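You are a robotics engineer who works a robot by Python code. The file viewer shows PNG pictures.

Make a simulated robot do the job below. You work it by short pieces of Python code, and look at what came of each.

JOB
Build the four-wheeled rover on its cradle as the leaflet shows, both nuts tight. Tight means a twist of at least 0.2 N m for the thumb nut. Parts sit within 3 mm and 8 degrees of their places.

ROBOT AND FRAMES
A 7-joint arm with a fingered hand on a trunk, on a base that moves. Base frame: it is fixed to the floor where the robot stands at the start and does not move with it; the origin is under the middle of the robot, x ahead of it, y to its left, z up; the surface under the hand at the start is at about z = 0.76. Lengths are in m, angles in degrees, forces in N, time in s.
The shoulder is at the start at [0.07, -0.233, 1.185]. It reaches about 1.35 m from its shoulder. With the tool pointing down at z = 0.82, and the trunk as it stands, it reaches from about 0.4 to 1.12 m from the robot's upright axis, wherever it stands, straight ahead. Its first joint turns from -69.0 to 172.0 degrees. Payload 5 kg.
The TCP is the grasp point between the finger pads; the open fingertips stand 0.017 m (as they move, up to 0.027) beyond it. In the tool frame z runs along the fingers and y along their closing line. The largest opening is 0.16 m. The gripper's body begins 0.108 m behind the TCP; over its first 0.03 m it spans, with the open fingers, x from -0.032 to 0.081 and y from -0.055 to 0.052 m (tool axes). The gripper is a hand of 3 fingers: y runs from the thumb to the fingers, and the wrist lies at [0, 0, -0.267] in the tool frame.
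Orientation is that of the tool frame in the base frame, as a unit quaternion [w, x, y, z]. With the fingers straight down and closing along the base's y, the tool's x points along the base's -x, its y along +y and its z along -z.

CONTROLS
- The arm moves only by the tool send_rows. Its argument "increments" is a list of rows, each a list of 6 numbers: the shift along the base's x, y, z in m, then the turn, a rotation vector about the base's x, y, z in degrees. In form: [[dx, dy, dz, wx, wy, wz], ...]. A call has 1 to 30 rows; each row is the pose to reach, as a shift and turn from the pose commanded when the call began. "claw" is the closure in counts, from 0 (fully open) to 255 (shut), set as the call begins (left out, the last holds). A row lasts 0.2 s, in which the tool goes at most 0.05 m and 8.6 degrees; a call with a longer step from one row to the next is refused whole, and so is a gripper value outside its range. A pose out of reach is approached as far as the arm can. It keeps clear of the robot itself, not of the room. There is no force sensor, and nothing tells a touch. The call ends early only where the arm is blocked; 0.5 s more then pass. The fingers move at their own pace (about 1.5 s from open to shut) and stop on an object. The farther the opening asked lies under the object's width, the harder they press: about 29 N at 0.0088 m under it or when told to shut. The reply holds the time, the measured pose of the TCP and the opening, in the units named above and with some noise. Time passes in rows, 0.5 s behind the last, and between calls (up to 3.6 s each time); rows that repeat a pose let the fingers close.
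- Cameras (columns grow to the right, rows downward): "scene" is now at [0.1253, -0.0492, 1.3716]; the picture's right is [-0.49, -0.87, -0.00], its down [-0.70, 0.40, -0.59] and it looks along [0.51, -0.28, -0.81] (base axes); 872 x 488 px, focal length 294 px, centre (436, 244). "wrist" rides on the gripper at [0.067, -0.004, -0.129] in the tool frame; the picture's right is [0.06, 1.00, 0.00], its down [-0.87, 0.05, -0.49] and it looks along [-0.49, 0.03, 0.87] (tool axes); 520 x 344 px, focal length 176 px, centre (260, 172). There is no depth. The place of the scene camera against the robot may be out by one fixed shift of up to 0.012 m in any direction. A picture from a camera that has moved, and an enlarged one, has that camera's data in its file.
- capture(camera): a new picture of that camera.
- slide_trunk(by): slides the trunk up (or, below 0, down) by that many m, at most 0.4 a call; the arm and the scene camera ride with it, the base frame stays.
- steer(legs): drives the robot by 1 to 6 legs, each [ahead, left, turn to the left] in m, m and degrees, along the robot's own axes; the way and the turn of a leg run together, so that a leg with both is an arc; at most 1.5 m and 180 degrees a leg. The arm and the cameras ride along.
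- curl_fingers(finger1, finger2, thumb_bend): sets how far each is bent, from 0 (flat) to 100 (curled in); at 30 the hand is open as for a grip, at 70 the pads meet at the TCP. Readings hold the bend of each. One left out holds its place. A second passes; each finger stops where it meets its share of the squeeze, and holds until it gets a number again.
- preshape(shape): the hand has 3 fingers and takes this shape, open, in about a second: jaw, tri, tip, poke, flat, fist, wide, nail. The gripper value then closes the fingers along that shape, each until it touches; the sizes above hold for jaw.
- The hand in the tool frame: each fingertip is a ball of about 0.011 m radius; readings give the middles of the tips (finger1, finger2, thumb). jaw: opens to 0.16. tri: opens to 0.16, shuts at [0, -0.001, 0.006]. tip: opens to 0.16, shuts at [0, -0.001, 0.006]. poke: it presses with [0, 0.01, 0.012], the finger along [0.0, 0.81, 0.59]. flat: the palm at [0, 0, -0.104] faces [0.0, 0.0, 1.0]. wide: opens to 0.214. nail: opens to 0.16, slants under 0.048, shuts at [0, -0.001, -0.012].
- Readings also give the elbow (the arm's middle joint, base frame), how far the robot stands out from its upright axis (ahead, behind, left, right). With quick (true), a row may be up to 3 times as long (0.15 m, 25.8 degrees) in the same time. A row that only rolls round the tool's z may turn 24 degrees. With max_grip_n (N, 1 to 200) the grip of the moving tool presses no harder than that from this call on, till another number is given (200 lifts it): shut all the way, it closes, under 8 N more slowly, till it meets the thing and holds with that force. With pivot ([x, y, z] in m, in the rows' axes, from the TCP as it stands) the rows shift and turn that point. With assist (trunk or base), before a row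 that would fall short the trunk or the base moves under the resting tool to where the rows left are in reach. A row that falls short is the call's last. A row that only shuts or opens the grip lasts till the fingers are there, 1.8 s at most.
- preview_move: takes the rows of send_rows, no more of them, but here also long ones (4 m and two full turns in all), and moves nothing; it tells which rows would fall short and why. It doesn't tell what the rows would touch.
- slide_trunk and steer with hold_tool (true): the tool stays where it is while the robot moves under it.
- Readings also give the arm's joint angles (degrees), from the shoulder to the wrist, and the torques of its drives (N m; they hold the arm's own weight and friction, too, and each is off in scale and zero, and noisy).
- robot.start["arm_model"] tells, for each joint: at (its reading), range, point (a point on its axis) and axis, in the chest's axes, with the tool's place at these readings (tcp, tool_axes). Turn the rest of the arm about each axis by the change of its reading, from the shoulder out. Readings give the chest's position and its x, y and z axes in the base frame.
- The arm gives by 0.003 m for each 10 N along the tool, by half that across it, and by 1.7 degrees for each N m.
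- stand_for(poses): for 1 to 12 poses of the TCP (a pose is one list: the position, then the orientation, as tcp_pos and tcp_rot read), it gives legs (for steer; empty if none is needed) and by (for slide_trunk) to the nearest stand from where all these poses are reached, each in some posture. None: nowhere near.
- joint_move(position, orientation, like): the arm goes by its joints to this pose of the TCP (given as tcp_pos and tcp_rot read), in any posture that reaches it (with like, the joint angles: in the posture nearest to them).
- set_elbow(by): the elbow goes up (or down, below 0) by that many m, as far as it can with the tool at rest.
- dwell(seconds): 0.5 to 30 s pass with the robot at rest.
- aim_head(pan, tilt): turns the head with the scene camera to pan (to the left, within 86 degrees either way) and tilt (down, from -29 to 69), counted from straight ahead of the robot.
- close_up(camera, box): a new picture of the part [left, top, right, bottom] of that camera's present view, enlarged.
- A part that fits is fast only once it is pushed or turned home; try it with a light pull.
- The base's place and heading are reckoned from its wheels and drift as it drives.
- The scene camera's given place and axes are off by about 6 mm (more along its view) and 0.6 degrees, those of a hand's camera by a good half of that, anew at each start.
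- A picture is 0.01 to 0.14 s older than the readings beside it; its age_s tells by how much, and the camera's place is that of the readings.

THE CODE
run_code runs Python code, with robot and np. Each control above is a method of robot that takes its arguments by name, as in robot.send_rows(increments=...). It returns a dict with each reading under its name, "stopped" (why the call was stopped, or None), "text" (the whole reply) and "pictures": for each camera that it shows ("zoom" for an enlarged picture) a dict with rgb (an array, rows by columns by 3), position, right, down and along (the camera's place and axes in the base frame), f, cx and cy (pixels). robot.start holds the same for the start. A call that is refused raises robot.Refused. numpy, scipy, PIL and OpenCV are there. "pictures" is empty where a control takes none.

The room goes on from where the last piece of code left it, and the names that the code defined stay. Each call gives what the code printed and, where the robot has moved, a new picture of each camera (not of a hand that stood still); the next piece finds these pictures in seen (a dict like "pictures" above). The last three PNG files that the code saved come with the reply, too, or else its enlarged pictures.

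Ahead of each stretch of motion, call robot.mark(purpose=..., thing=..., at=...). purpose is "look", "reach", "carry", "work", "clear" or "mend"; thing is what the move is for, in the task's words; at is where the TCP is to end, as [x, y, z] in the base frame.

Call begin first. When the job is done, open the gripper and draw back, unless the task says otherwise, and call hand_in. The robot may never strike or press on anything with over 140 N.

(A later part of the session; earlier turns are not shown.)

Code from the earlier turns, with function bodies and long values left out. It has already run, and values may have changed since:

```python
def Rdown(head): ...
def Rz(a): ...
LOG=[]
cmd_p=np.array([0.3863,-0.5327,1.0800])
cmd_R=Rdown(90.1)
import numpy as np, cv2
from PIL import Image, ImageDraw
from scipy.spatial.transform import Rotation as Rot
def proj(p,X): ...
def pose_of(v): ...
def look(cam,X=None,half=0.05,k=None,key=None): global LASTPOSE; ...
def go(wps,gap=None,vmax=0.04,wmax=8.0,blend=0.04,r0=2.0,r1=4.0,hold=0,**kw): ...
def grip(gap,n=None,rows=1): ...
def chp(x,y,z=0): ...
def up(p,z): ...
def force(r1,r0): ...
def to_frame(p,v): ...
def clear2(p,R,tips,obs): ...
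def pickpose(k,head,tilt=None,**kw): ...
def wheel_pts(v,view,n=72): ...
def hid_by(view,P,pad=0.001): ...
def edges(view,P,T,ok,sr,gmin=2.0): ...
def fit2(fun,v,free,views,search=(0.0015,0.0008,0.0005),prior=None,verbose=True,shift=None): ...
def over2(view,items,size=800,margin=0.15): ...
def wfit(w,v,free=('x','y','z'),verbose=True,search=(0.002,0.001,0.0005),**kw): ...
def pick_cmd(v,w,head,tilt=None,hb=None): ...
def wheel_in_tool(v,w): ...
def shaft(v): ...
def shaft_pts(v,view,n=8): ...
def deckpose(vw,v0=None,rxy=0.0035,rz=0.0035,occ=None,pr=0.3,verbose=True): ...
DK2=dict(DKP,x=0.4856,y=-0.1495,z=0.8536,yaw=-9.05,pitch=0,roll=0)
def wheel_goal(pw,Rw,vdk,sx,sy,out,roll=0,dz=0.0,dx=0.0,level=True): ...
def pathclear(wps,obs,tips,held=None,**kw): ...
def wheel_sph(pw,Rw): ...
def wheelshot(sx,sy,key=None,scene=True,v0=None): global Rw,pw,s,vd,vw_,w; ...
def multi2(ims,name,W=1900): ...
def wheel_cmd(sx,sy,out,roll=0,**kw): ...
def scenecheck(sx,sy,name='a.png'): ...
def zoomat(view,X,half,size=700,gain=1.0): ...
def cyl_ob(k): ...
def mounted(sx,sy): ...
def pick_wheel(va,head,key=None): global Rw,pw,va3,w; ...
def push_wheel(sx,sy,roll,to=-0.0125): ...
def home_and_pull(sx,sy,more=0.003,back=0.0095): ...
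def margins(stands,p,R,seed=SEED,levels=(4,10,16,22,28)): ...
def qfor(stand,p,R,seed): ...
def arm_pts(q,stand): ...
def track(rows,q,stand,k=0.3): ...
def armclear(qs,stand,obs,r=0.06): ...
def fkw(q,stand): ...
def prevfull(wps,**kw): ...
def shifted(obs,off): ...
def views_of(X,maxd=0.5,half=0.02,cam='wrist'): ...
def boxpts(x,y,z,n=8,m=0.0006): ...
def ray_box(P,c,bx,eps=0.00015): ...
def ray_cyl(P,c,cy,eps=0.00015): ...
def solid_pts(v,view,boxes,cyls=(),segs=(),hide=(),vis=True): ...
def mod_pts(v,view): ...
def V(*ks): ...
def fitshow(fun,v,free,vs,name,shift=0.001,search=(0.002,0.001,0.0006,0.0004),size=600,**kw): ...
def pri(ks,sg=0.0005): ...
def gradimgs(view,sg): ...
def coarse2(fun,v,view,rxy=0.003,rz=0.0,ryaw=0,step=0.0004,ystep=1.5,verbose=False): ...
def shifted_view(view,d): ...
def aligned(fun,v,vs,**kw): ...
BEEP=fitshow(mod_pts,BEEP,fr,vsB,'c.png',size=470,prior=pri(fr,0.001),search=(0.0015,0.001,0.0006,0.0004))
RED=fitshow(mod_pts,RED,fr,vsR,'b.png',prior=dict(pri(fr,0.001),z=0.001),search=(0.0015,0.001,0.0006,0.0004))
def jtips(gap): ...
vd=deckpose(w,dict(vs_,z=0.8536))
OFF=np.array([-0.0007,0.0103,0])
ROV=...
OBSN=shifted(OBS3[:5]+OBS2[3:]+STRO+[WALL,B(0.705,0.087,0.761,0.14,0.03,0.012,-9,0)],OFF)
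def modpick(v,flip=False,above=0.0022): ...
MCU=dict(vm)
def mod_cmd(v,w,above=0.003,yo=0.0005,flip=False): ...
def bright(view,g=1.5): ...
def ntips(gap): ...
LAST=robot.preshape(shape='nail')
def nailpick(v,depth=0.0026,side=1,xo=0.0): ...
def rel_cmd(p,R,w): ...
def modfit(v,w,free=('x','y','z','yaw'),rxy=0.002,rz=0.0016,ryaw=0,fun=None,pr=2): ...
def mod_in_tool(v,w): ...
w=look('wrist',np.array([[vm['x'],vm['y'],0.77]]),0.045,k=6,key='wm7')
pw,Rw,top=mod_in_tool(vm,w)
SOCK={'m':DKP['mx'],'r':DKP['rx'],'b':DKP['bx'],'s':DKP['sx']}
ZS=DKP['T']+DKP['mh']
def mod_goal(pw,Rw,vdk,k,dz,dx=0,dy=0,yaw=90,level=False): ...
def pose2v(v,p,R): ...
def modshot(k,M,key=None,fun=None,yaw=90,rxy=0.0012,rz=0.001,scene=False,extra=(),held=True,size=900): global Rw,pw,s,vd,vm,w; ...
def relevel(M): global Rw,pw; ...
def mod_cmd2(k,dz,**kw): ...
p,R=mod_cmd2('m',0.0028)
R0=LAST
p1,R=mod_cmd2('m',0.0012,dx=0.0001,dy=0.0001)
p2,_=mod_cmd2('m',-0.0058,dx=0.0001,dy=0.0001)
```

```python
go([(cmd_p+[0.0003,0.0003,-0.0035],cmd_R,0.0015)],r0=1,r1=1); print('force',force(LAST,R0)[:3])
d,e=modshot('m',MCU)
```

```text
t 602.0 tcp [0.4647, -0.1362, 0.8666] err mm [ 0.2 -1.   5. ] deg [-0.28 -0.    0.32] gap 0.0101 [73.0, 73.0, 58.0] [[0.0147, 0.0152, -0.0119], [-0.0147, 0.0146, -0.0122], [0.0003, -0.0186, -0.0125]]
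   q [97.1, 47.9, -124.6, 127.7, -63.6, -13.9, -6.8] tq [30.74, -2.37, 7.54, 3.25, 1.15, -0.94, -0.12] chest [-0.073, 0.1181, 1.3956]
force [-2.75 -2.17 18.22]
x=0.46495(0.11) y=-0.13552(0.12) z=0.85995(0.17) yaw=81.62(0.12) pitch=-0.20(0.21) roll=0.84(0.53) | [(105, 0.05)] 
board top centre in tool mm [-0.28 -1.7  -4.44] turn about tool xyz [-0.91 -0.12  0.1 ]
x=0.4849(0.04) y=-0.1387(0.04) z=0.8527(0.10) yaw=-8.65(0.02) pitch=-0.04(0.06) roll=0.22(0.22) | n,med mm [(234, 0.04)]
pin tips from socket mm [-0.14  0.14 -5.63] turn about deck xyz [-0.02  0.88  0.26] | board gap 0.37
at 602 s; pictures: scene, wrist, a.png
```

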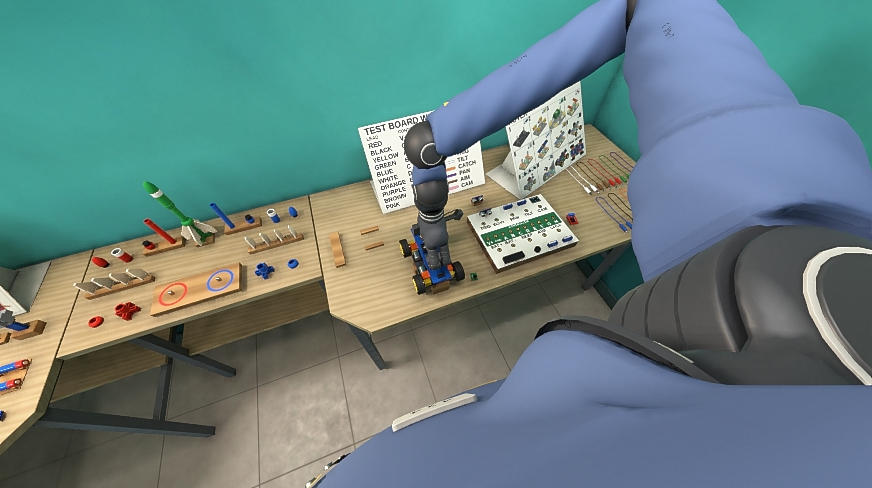

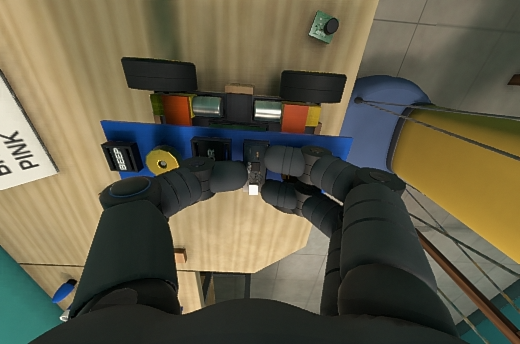

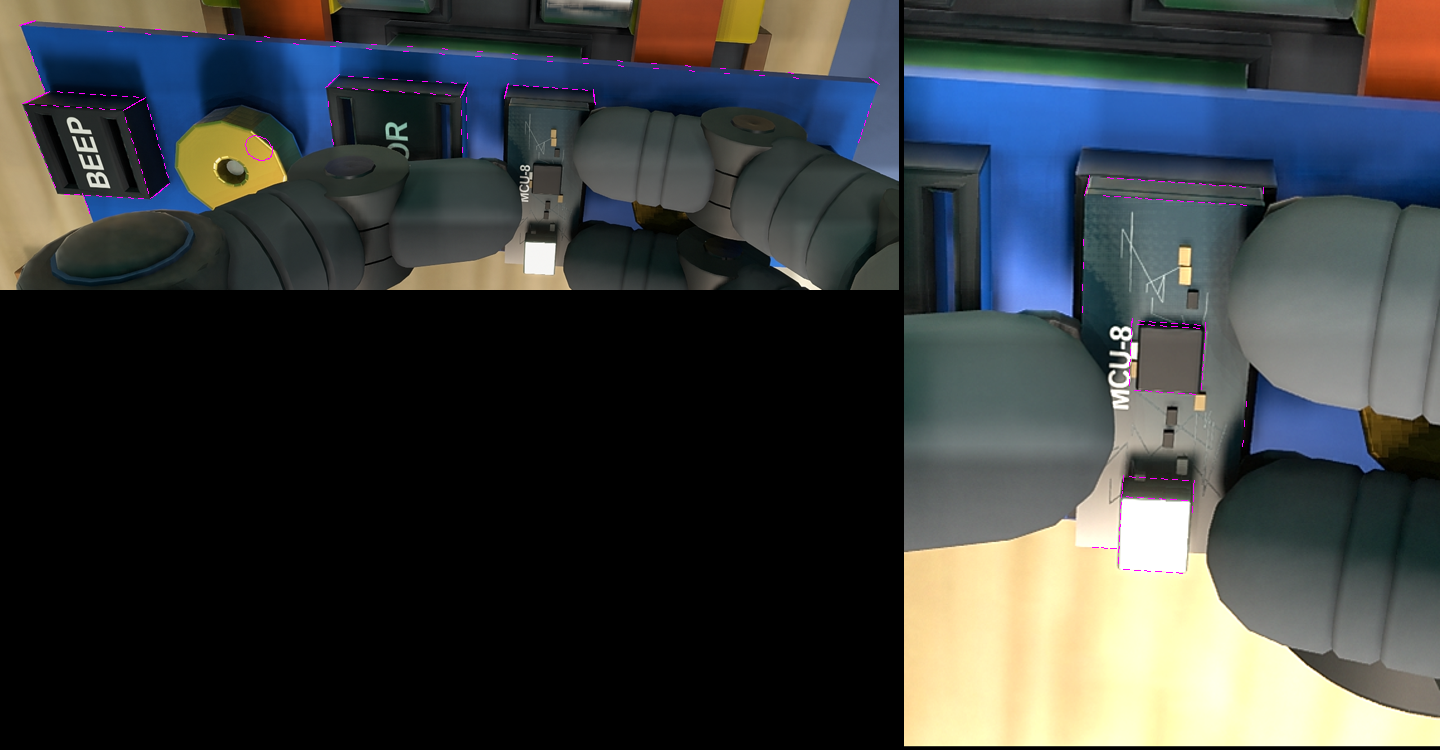

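```python
z_home=cmd_p[2]
go([(cmd_p+[-0.0004,-0.0002,0.0082],cmd_R,0.004)],r0=1,r1=1); print('force',force(LAST,R0)[:3])
d,e=modshot('m',MCU,scene=True)
```

```text
t 603.0 tcp [0.4638, -0.1371, 0.8693] err mm [-0.3 -1.7 -0.5] deg [-0.19  0.07  0.32] gap 0.0086 [73.0, 73.0, 58.0] [[0.0146, 0.0148, -0.0111], [-0.0149, 0.0147, -0.0108], [0.0003, -0.0186, -0.0125]]
   q [97.2, 48.1, -124.4, 128.0, -63.7, -13.9, -6.7] tq [40.24, -1.02, 11.89, 6.22, -0.37, -0.72, -0.17] chest [-0.0715, 0.1189, 1.3937]
force [ 0.24  1.38 -3.57]
x=0.46416(0.11) y=-0.13638(0.13) z=0.86107(0.18) yaw=81.64(0.12) pitch=-0.01(0.21) roll=0.16(0.54) | [(102, 0.04)] 
board top centre in tool mm [-0.32 -1.61 -3.67] turn about tool xyz [-0.33  0.14  0.14]
x=0.4841(0.04) y=-0.1394(0.04) z=0.8539(0.10) yaw=-8.47(0.02) pitch=-0.15(0.06) roll=0.22(0.22) | n,med mm [(236, 0.03)]
pin tips from socket mm [-0.06  0.1  -5.66] turn about deck xyz [-0.21  0.31  0.11] | board gap 0.34
at 603 s; pictures: scene, wrist, a.png
```

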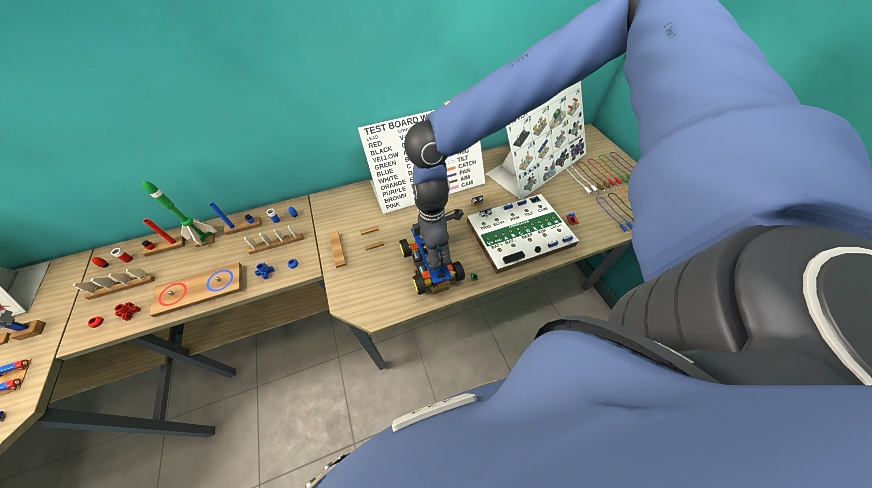

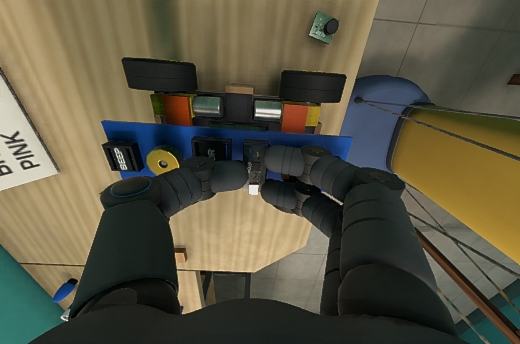

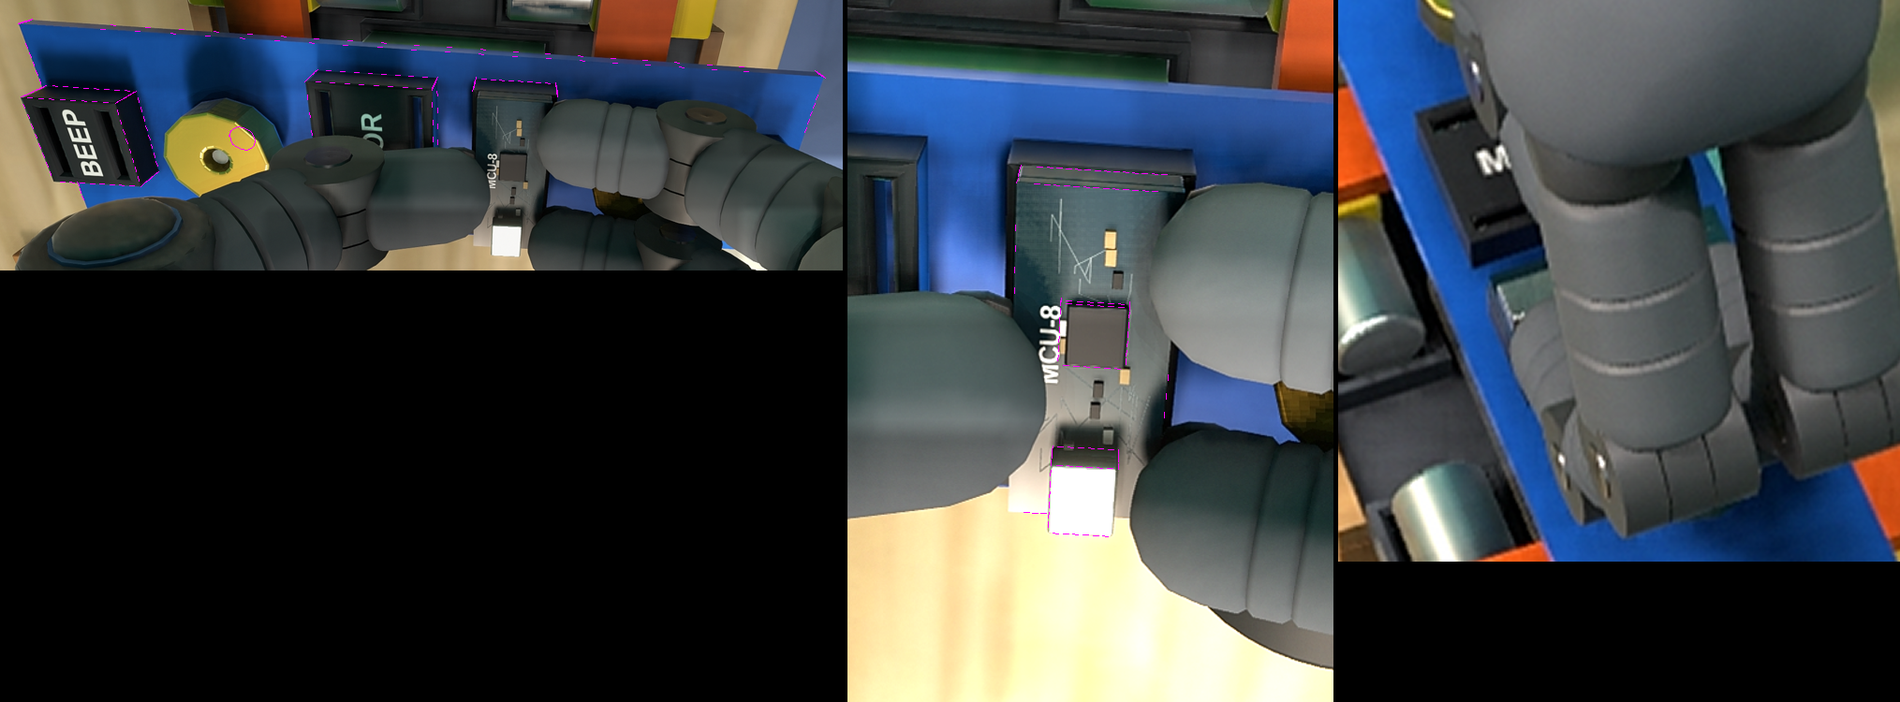

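```python
c,Rd=pose_of(vd); tp=w['tool'][0]; D=cmd_p-tp; D[2]=z_home+0.006-tp[2]+0.0005   # command minus place, unloaded
def deckpt(x,y,z): return c+Rd@np.array([x,y,z])+D
ztop=ZS+MCU['T']+0.0003
p_up=deckpt(SOCK['m']-0.001,-0.011,ztop+0.0065); p_dn=deckpt(SOCK['m']-0.001,-0.011,ztop-0.0005-0.0075)
print(cmd_p,p_up,p_dn)
go([(cmd_p+[0,0,-0.0015],cmd_R,0.003)],gap=0.019,r0=1,r1=1,hold=1,quiet=True)
go([(np.array([cmd_p[0],cmd_p[1],p_up[2]]),cmd_R,0.008),(p_up,cmd_R,0.008)],r0=1,r1=1,blend=0.01,quiet=True)
grip(0.0,200,rows=1); R1=LAST
d,e=modshot('m',MCU,held=False)
print('tcp in deck',(pose_of(vd)[1].T@(w['tool'][0]-pose_of(vd)[0])*1000).round(2))
```

```text
[ 0.4641 -0.1354  0.8698] [ 0.4631 -0.1462  0.8782] [ 0.4631 -0.1461  0.8637]
t 607.3 tcp [0.4633, -0.1467, 0.8769] err mm [ 0.2 -0.5 -1.3] deg [-0.04 -0.1   0.32] gap 0.0 [76.0, 76.0, 86.0] [[0.0147, 0.0054, -0.0129], [-0.0146, 0.0065, -0.0139], [0.0002, -0.0091, -0.015]]
   q [98.0, 49.6, -124.2, 128.5, -64.4, -13.2, -7.5] tq [37.6, -2.79, 11.87, 5.93, 0.1, -0.23, -0.16] chest [-0.0725, 0.1178, 1.3932]
x=0.4848(0.05) y=-0.1392(0.04) z=0.8539(0.12) yaw=-8.39(0.03) pitch=-0.24(0.08) roll=0.08(0.22) | n,med mm [(212, 0.05)]
x=0.46710(1.85) y=-0.13349(5.20) z=0.85358(13.98) yaw=82.43(1.27) pitch=0.11(2.00) roll=-2.08(1.53) | [(8, 0.016)] 
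pin tips from socket mm [  1.71   3.02 -13.09] turn about deck xyz [-0.17 -1.84  0.82] | board gap -7.09
tcp in deck [-20.81 -10.15  24.02]
at 607 s; pictures: scene, wrist, a.png
```

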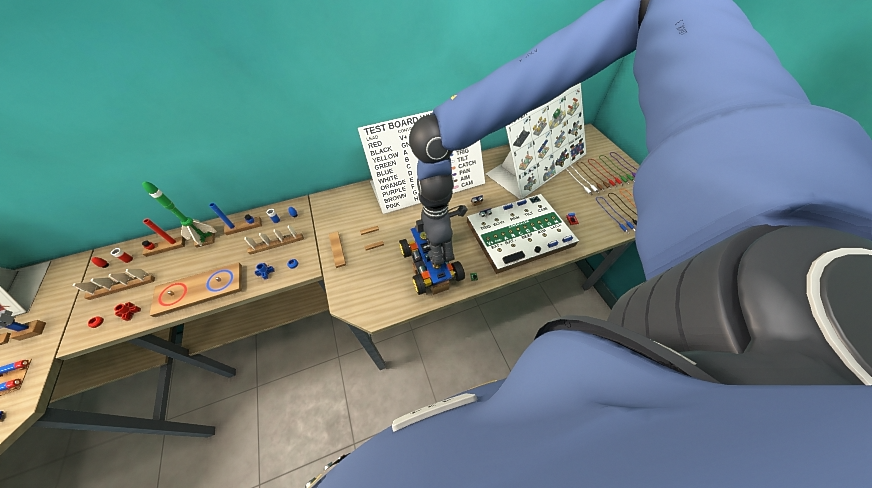

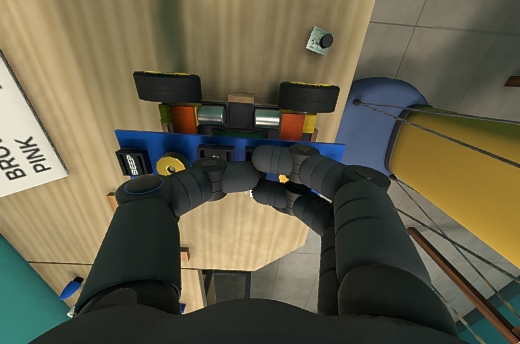

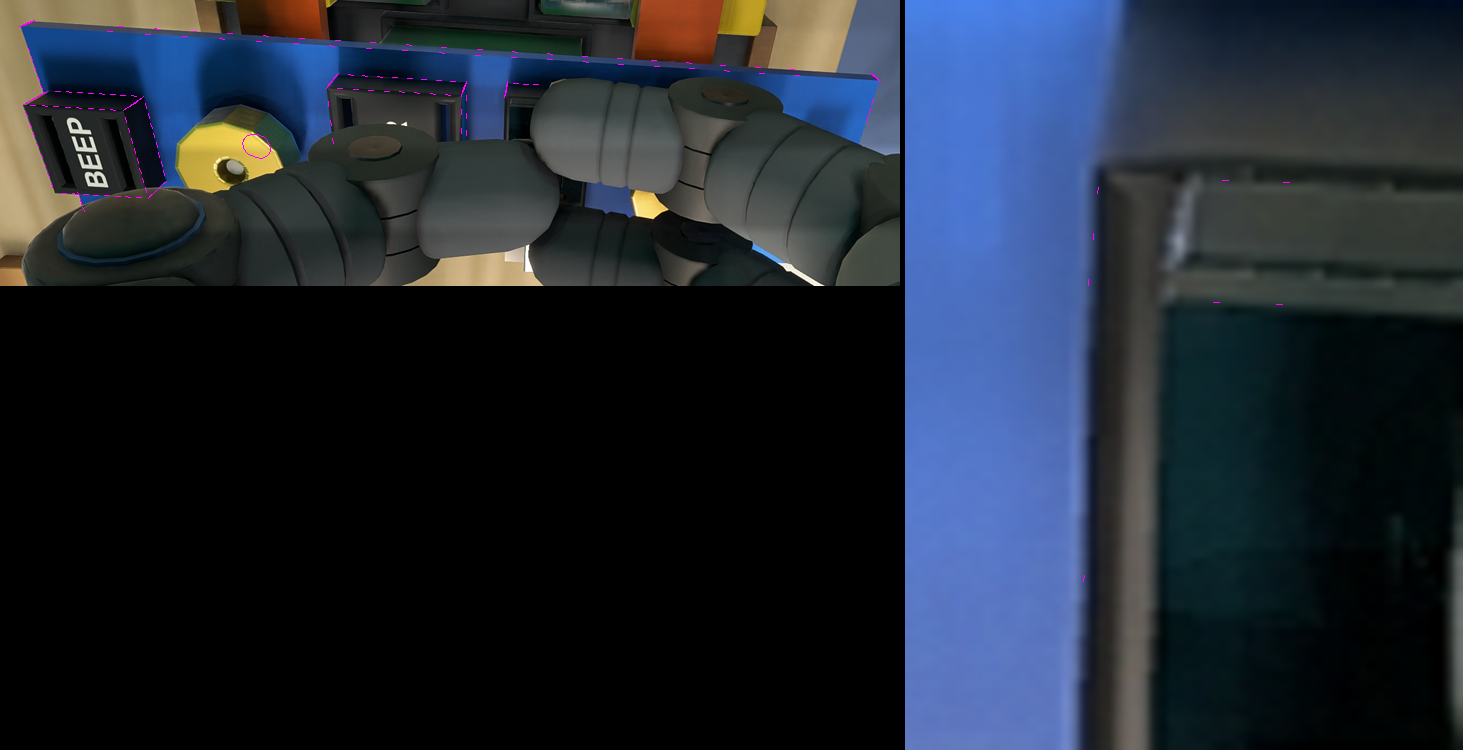

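```python
pz=cmd_p+[0,0,-0.015]
robot.mark(purpose='work',thing='MCU module',at=(cmd_p+[0,0,-0.008]).tolist())
go([(pz,cmd_R,0.004)],r0=1,r1=1.5); print('force',force(LAST,R1)[:3])
w=look('wrist',np.array([chp(a,b,0.05) for a in(-0.1,0.104) for b in(-0.03,0.03)]),0.02,k=6); vd=deckpose(w,DK2)
print('tcp in deck',(pose_of(vd)[1].T@(w['tool'][0]-pose_of(vd)[0])*1000).round(2))
s=look('scene',np.array([chp(SOCK['m'],0,0.06)]),0.06,k=6)
multi2([zoomat(w,chp(SOCK['m'],-0.005,0.06),0.04,800,1.5),zoomat(s,chp(SOCK['m'],0,0.06),0.05,700,1.4)],'a.png')
```

```text
t 608.8 tcp [0.4631, -0.1474, 0.8692] err mm [ 0.  -1.2  6. ] deg [ 0.28 -0.12  0.24] gap 0.0 [78.0, 78.0, 87.0] [[0.0157, 0.0033, -0.0146], [-0.0162, 0.0025, -0.0162], [-0.0003, -0.005, -0.0168]]
   q [96.8, 49.9, -124.2, 127.8, -63.6, -14.0, -8.7] tq [31.73, -2.56, 8.12, 4.75, 0.84, -0.49, -0.15] chest [-0.0739, 0.1191, 1.3946]
force [-0.93 -1.54 14.12]
x=0.4835(0.05) y=-0.1396(0.04) z=0.8535(0.13) yaw=-8.35(0.03) pitch=-0.14(0.08) roll=-0.00(0.20) | n,med mm [(190, 0.04)]
tcp in deck [-21.15 -11.27  14.04]
at 609 s; pictures: scene, wrist, a.png
```

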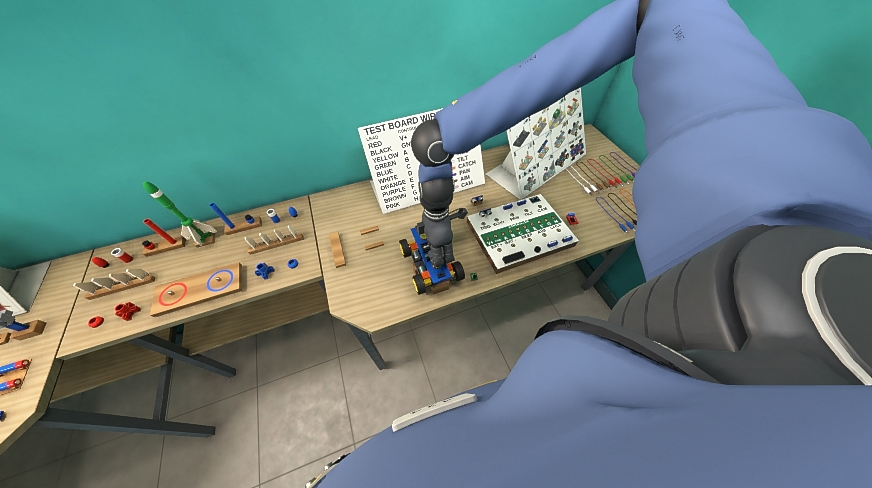

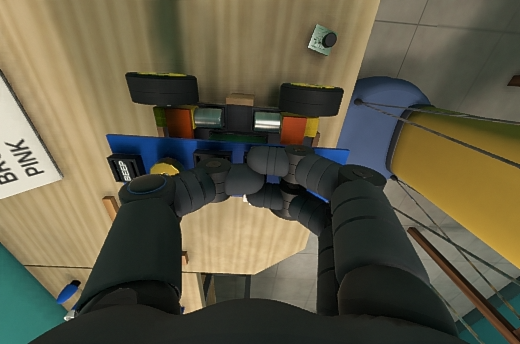

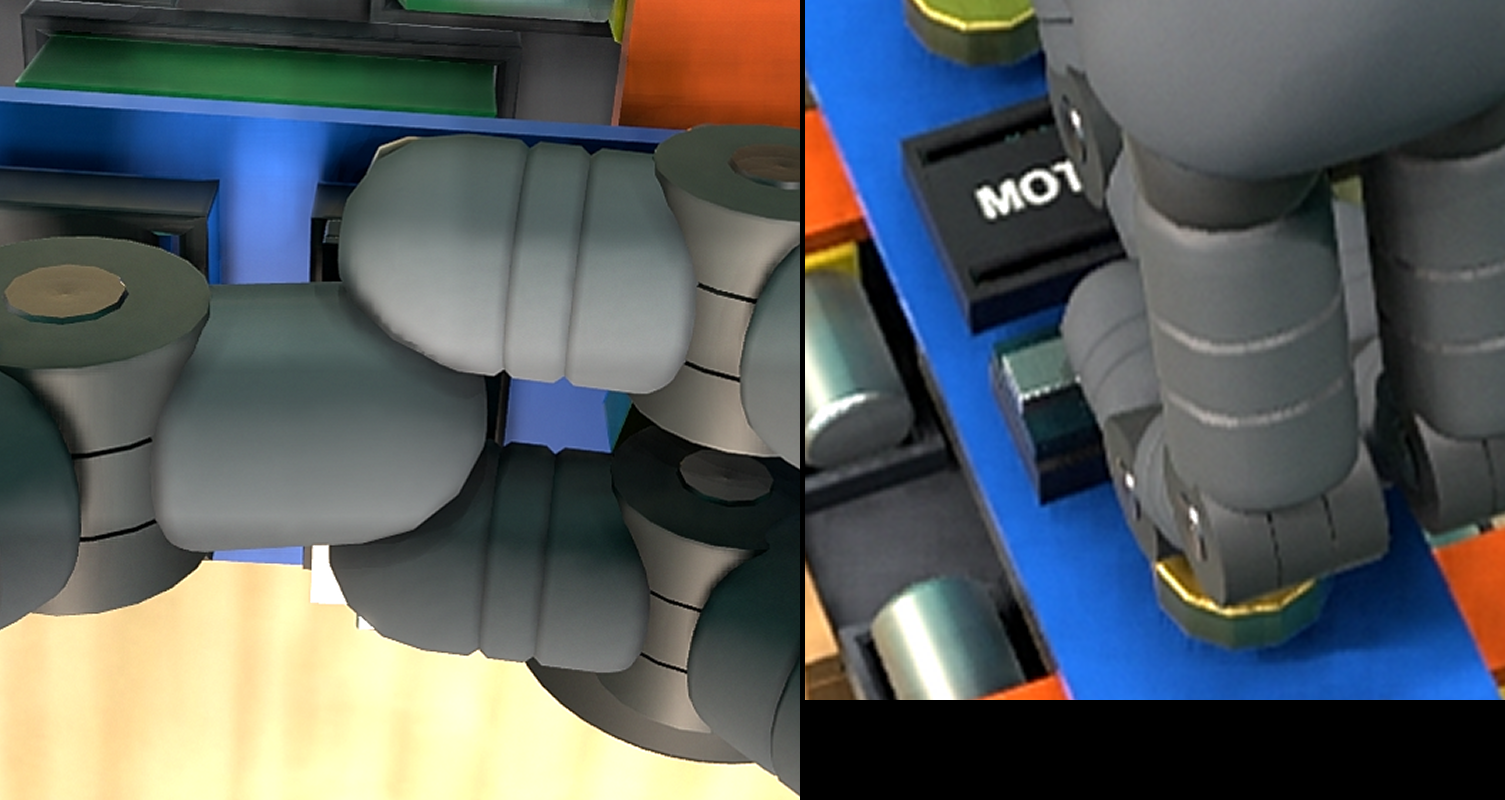

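```python
go([(cmd_p+[0,0,-0.002],cmd_R,0.002)],r0=1,r1=1); print('force',force(LAST,R1)[:3])
p1=np.array([0.435,-0.19,0.92])
robot.mark(purpose='clear',thing='MCU module',at=p1.tolist())
go([(up(cmd_p,0.895),cmd_R,0.02),(p1,Rdown(165))],blend=0.02,r0=1.5,r1=2,quiet=True)
LAST=robot.preshape(shape='jaw'); LOG.append(LAST)
vm=pose2v(MCU,chp(SOCK['m'],0,0.049),Rz(81.5)); d,e=modshot('m',MCU,held=False,key='w_mcu',scene=True)
wb=look('wrist',np.array([[BEEP['x'],BEEP['y'],0.768]]),0.03,k=6,key='wb4')
vb=modfit(BEEP,wb,rxy=0.003,rz=0.0018)
# pins in the module's own frame
fv=[]
for vw in V('wb1','wb2','w30','w29'):
    u=modfit(dict(BEEP,x=BEEP['x']-OFF[0],y=BEEP['y']-OFF[1],z=0.760),vw,rxy=0.003,rz=0.003); fv.append(to_frame(vw,u))
ims=[]
for vw in fv:
    im=zoomat(vw,np.array([0,0,0.005]),0.018,470,1.8); dr=ImageDraw.Draw(im); u0=proj(vw,np.array([[0,0,0.005]]))[0]; h=0.018*vw['f']/((np.array([0,0,0.005])-vw['position'])@vw['along'])
    for sy in(-1,1):
        for i in range(8):
            uv=(proj(vw,np.array([[(i-3.5)*0.00254,sy*0.0075,0.0]]))[0]-u0+h)/(2*h)*470; dr.ellipse([uv[0]-1.5,uv[1]-1.5,uv[0]+1.5,uv[1]+1.5],fill=(255,0,255))
    ims.append(im)
multi2(ims,'b.png')
```

```text
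t 609.5 tcp [0.4631, -0.1473, 0.869] err mm [ 0.  -1.1  7.8] deg [ 0.28 -0.12  0.24] gap 0.0 [78.0, 78.0, 87.0] [[0.0151, 0.003, -0.0154], [-0.0162, 0.0025, -0.0162], [-0.0003, -0.005, -0.0168]]
   q [96.8, 49.9, -124.2, 127.8, -63.6, -14.0, -8.6] tq [28.72, -3.58, 6.97, 4.67, 1.72, -0.1, -0.14] chest [-0.0741, 0.1188, 1.3947]
force [-0.94 -4.14 20.4 ]
x=0.4847(0.03) y=-0.1388(0.07) z=0.8540(0.09) yaw=-8.46(0.06) pitch=-0.14(0.08) roll=-0.13(0.16) | n,med mm [(280, 0.08)]
x=0.46517(0.19) y=-0.13487(0.39) z=0.86022(0.50) yaw=81.33(0.12) pitch=-0.58(0.29) roll=-0.12(0.47) | [(108, 0.04)] 
pin tips from socket mm [ 0.21  1.   -6.59] turn about deck xyz [ 0.71  0.01 -0.22] | board gap -0.59
x=0.38740(0.07) y=-0.23909(0.04) z=0.76242(0.49) yaw=157.23(0.17) | [(90, 0.052)] 
x=0.38842(0.02) y=-0.24981(0.09) z=0.75919(0.17) yaw=157.10(0.14) | [(106, 0.047)] 
x=0.38842(0.07) y=-0.24997(0.07) z=0.75921(0.10) yaw=156.94(0.07) | [(119, 0.031)] 
x=0.38865(0.03) y=-0.24997(0.12) z=0.76059(0.24) yaw=157.18(0.15) | [(91, 0.05)] 
x=0.38888(0.04) y=-0.24905(0.11) z=0.76173(0.25) yaw=156.95(0.13) | [(107, 0.045)]
at 612 s; pictures: scene, wrist, a.png, b.png
```

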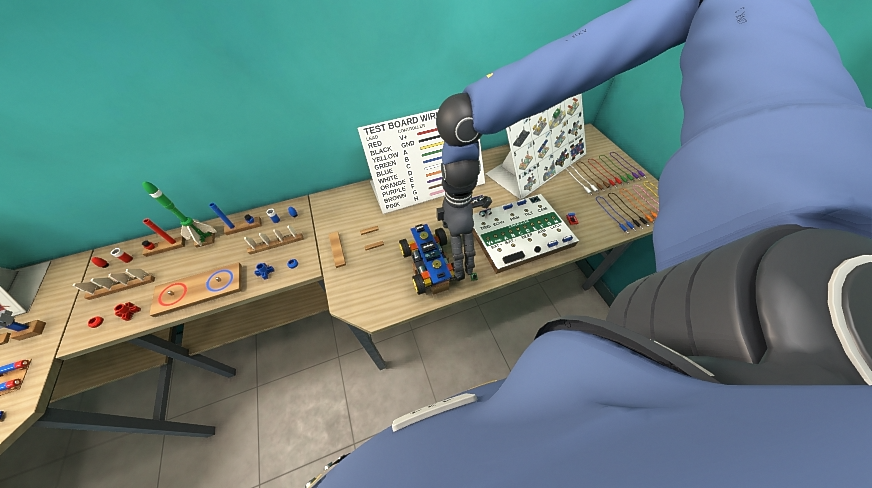

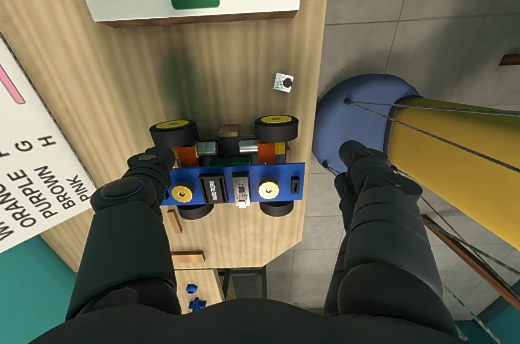

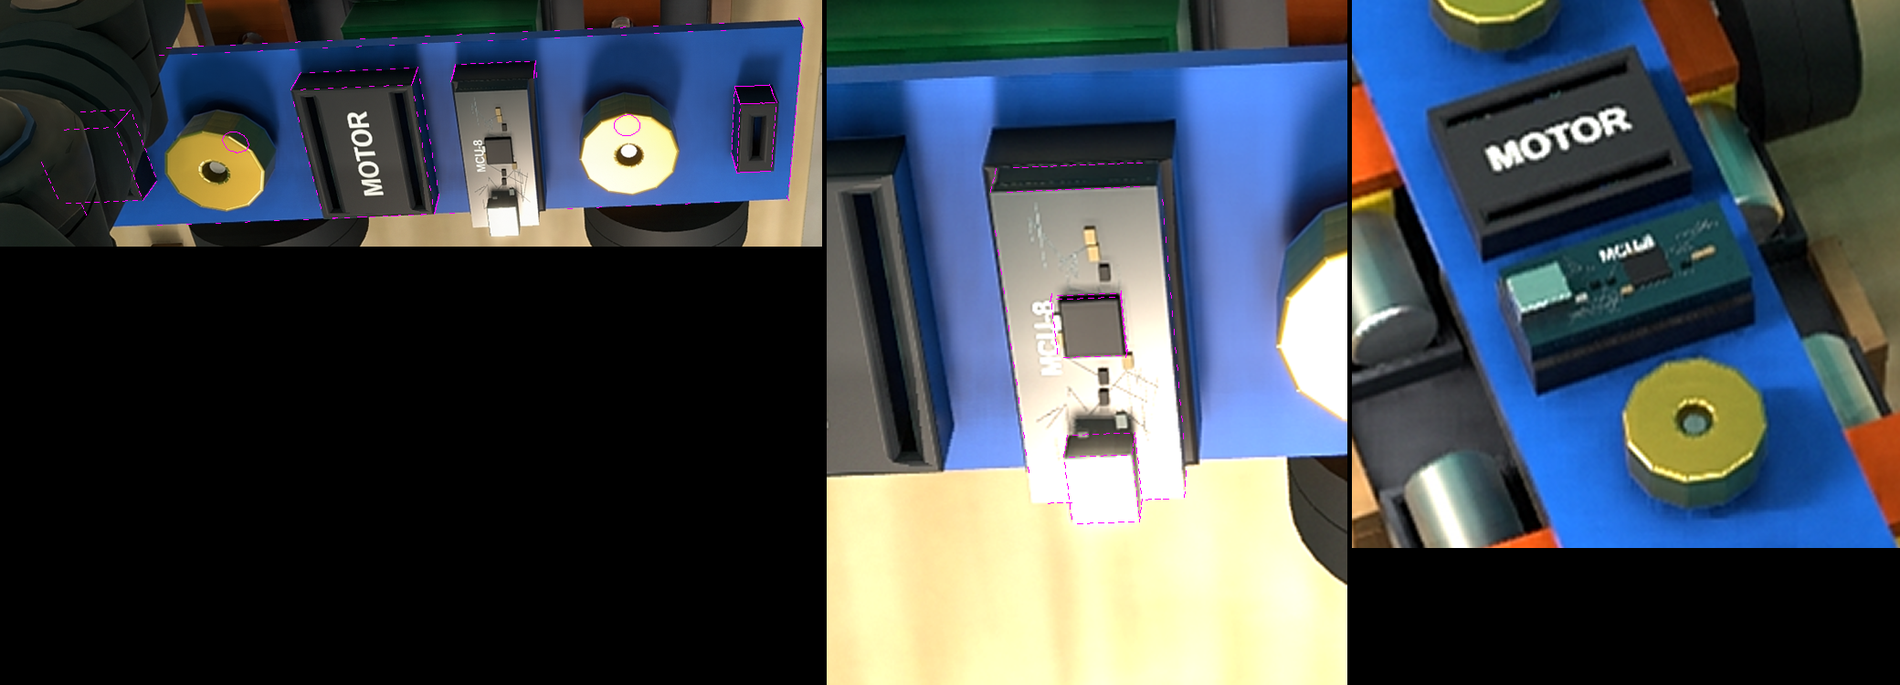

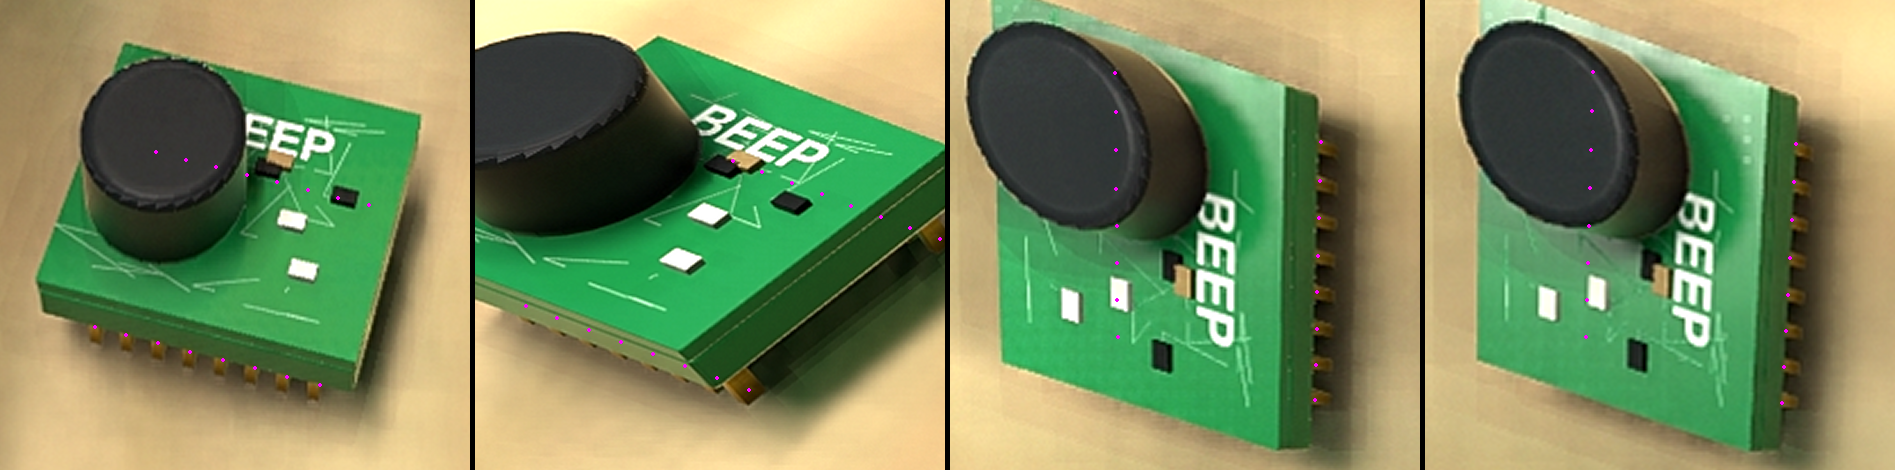

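```python
for m in (MCU,RED,BEEP): m['z']-=0.0065-m['hp']; m['hp']=0.0065
BEEP.update(x=0.3875,y=-0.2392,z=0.7603,yaw=157.1)
def modpick(v,flip=False,above=0.0018,tilt=1.5,yo=0.0005):
    R=Rdown(v['yaw']+(180 if flip else 0))@Rot.from_euler('x',-tilt,degrees=True).as_matrix()
    top=np.array([v['x'],v['y'],v['z']+v['hp']+v['T']]); yf=v['L']/2+0.008
    p=top-R[:,1]*yo; p[2]=top[2]+above-(R@np.array([0,yf+yo,0.0062]))[2]; p[:2]-=(R@np.array([0,0,0.0075]))[:2]; return p,R
pp,Rp=modpick(BEEP); ph=pp+[0,0,0.028]
print(pp,[clear2(pp,Rp,jtips(g),ROV+OBSN[:1]+OBSN[3:4]) for g in (0.02,0.036)])
wps=[(np.array([0.385,-0.245,0.90]),Rp),(ph,Rp,0.025)]
print(pathclear(wps,ROV+OBSN[:1]+OBSN[3:4],jtips(0.16))[:5].T); print(pathclear(wps,ROV+OBSN[:1]+OBSN[3:4],jtips(0.036)).T); print(prevfull(wps+[(pp,Rp)]))
multi2([over2(bright(wb),[(mod_pts,vb)],500,0.5)],'a.png')
```

```text
[ 0.3881 -0.2395  0.7797] [[29, 44, 6, 124, 66, 172, 47, 77], [31, 44, 10, 123, 64, 172, 46, 77]]
[[ 73  78  85  80  71]
 [ 40  52  67  72  70]
 [ 77  79  80  73  63]
 [113 129 144 146 139]
 [ 59  62  73  73  64]
 [132 157 181 187 182]
 [150 124  97  75  57]
 [174 161 129 109 100]]
[[ 68  63  60  51  38  33  32  31  31]
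 [ 31  39  51  55  50  47  46  45  45]
 [ 56  50  44  33  17  10   8   7   7]
 [106 122 138 141 135 130 127 126 126]
 [ 87  95 105 104  94  83  76  73  73]
 [142 166 189 193 186 181 177 176 176]
 [149 128 106  85  69  58  54  52  52]
 [162 140 116  98  87  82  80  80  80]]
(10, 'every row is in reach')
at 612 s; pictures: scene, wrist, a.png
```

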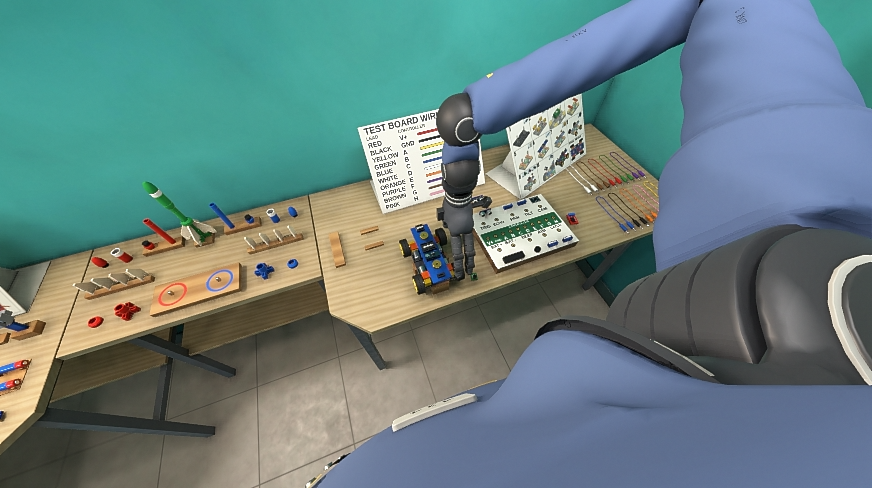

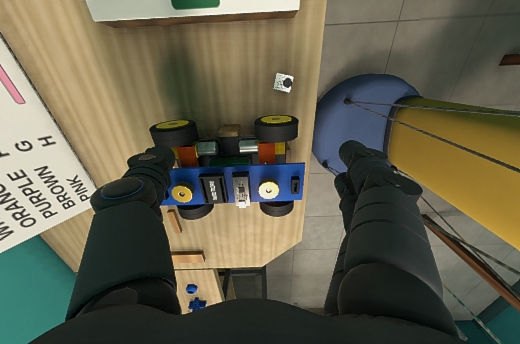

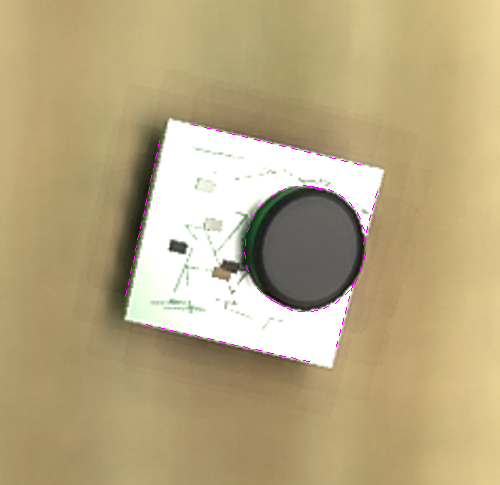

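```python
robot.mark(purpose='reach',thing='BEEP module',at=pp.tolist())
go([(np.array([0.385,-0.245,0.895]),Rp,0.025),(pp+[0,0,0.026],Rp,0.02)],gap=0.036,max_grip_n=8,blend=0.03)
w=look('wrist',np.array([[BEEP['x'],BEEP['y'],0.77]]),0.06,k=6,key='wb5')
vm=modfit(BEEP,w,rxy=0.003,rz=0.002)
mod_in_tool(vm,w)
s=look('scene',np.array([[0.39,-0.22,0.81]]),0.07,k=6)
multi2([over2(bright(w),[(mod_pts,vm)],900,1.0),zoomat(s,np.array([0.385,-0.225,0.81]),0.07,800,1.4)],'a.png')
```

```text
t 615.0 tcp [0.3875, -0.2407, 0.8049] err mm [-0.6 -1.2 -0.8] deg [0.06 0.14 0.31] gap 0.038 [61.0, 61.0, 60.0] [[0.015, 0.0282, 0.0058], [-0.0146, 0.028, 0.0058], [0.0004, -0.031, 0.0058]]
   q [86.4, 63.9, -121.8, 128.6, -62.6, -21.1, -7.7] tq [30.1, 2.6, 10.52, 9.15, 0.18, -0.21, -0.21] chest [-0.0736, 0.1177, 1.3962]
x=0.38830(0.03) y=-0.23975(0.09) z=0.76031(0.20) yaw=157.23(0.15) | [(113, 0.051)] 
board top centre in tool mm [-1.27 -1.57 32.84] turn about tool xyz [ 1.55  0.07 -0.04]
at 615 s; pictures: scene, wrist, a.png
```

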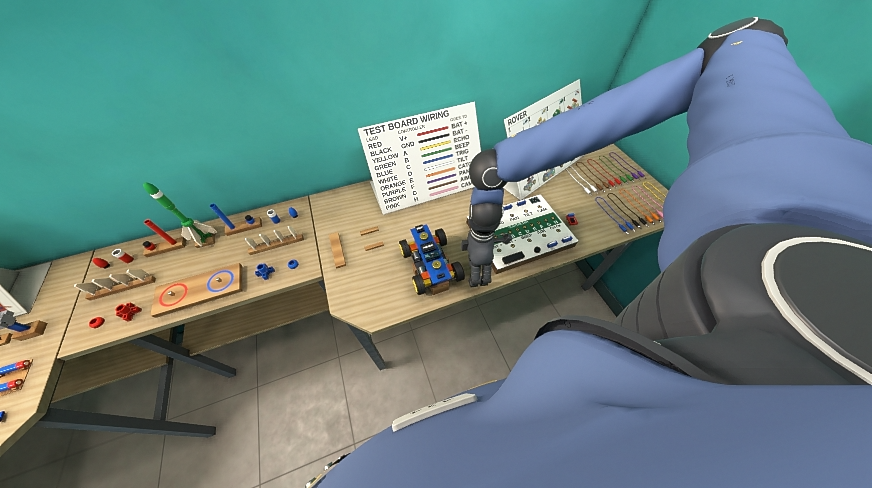

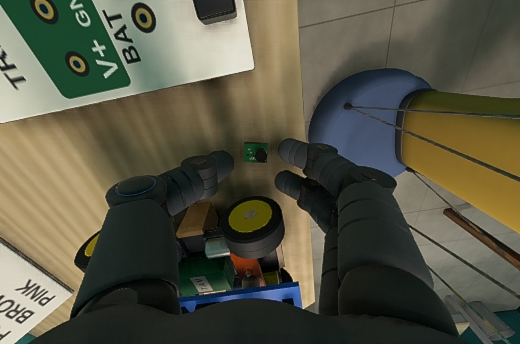

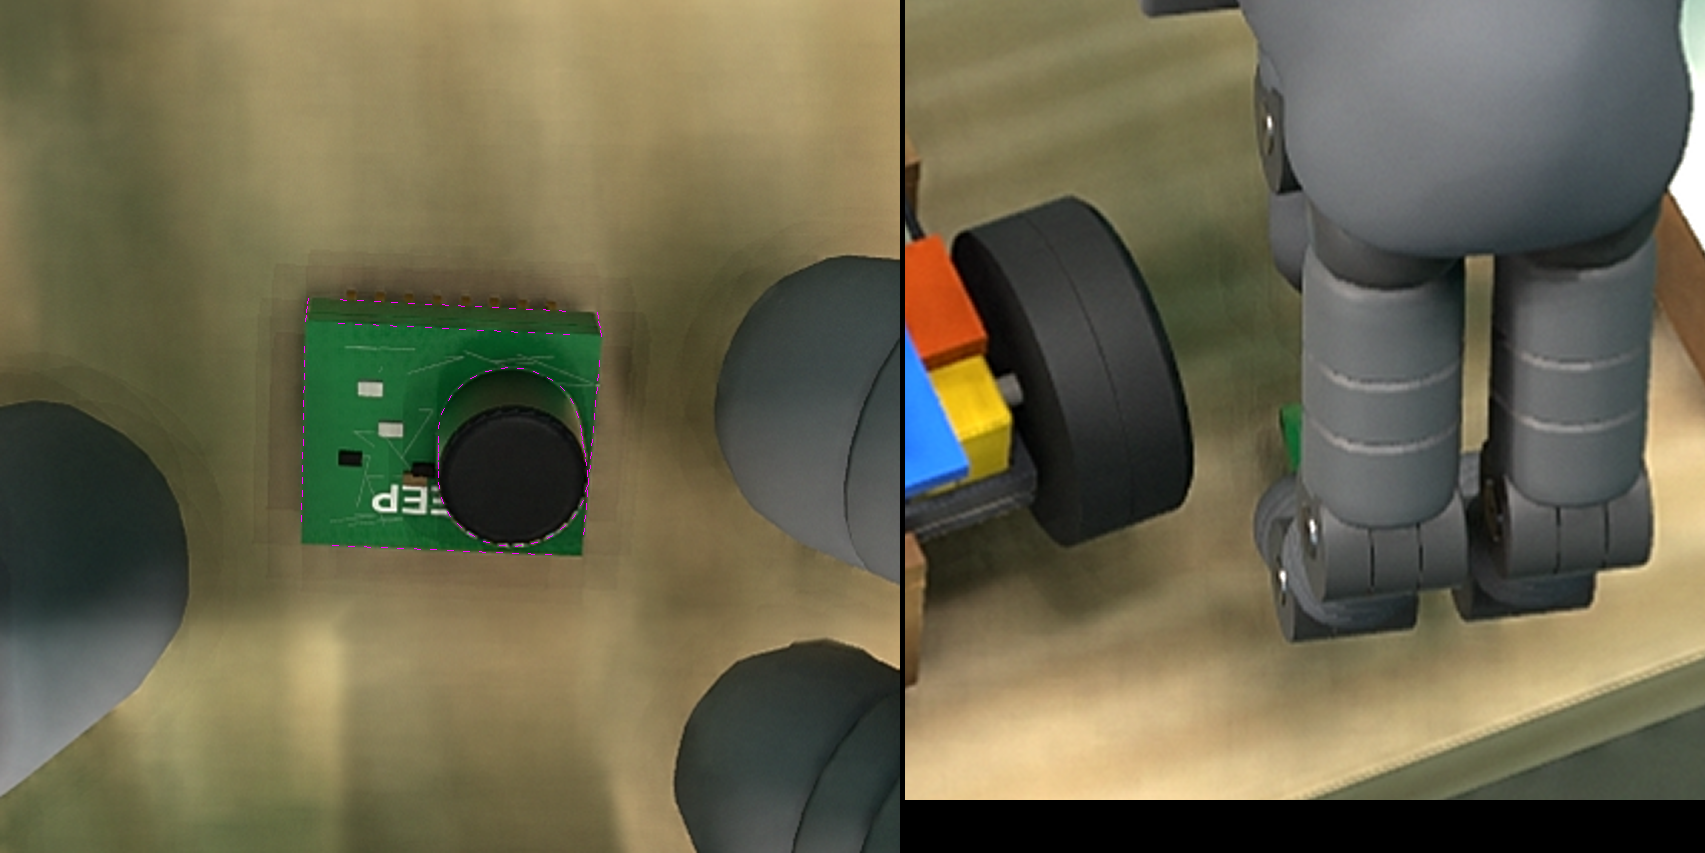

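```python
p,R=modpick(vm); pp,Rp=rel_cmd(p,R,w); R0=LAST
go([(pp+[0,0,0.010],Rp,0.012),(pp,Rp,0.006)],r0=1.5,r1=2,blend=0.01); print('force',force(LAST,R0)[:3])
w=look('wrist',np.array([[vm['x'],vm['y'],0.77]]),0.04,k=6,key='wb6'); vm=modfit(vm,w); _,_,top=mod_in_tool(vm,w)
p,R=modpick(vm); print('still to go mm',((p-w['tool'][0])*1000).round(2))
multi2([over2(bright(w),[(mod_pts,vm)],900,0.8)],'a.png')
```

```text
t 616.4 tcp [0.3896, -0.2399, 0.78] err mm [-0.3 -1.1 -0.3] deg [0.14 0.16 0.27] gap 0.036 [61.0, 61.0, 61.0] [[0.0153, 0.0283, 0.0072], [-0.0148, 0.0287, 0.0072], [0.0009, -0.0301, 0.0054]]
   q [83.8, 62.9, -121.9, 126.3, -60.4, -22.3, -9.4] tq [30.38, 3.9, 10.66, 8.84, 0.16, -0.15, -0.17] chest [-0.0734, 0.1179, 1.3962]
force [-0.16  0.59 -0.47]
x=0.38726(0.03) y=-0.24007(0.07) z=0.76055(0.14) yaw=157.54(0.13) | [(113, 0.053)] 
board top centre in tool mm [1.06 0.88 7.39] turn about tool xyz [ 1.61  0.1  -0.16]
still to go mm [-0.76 -0.81  0.1 ]
at 616 s; pictures: scene, wrist, a.png
```

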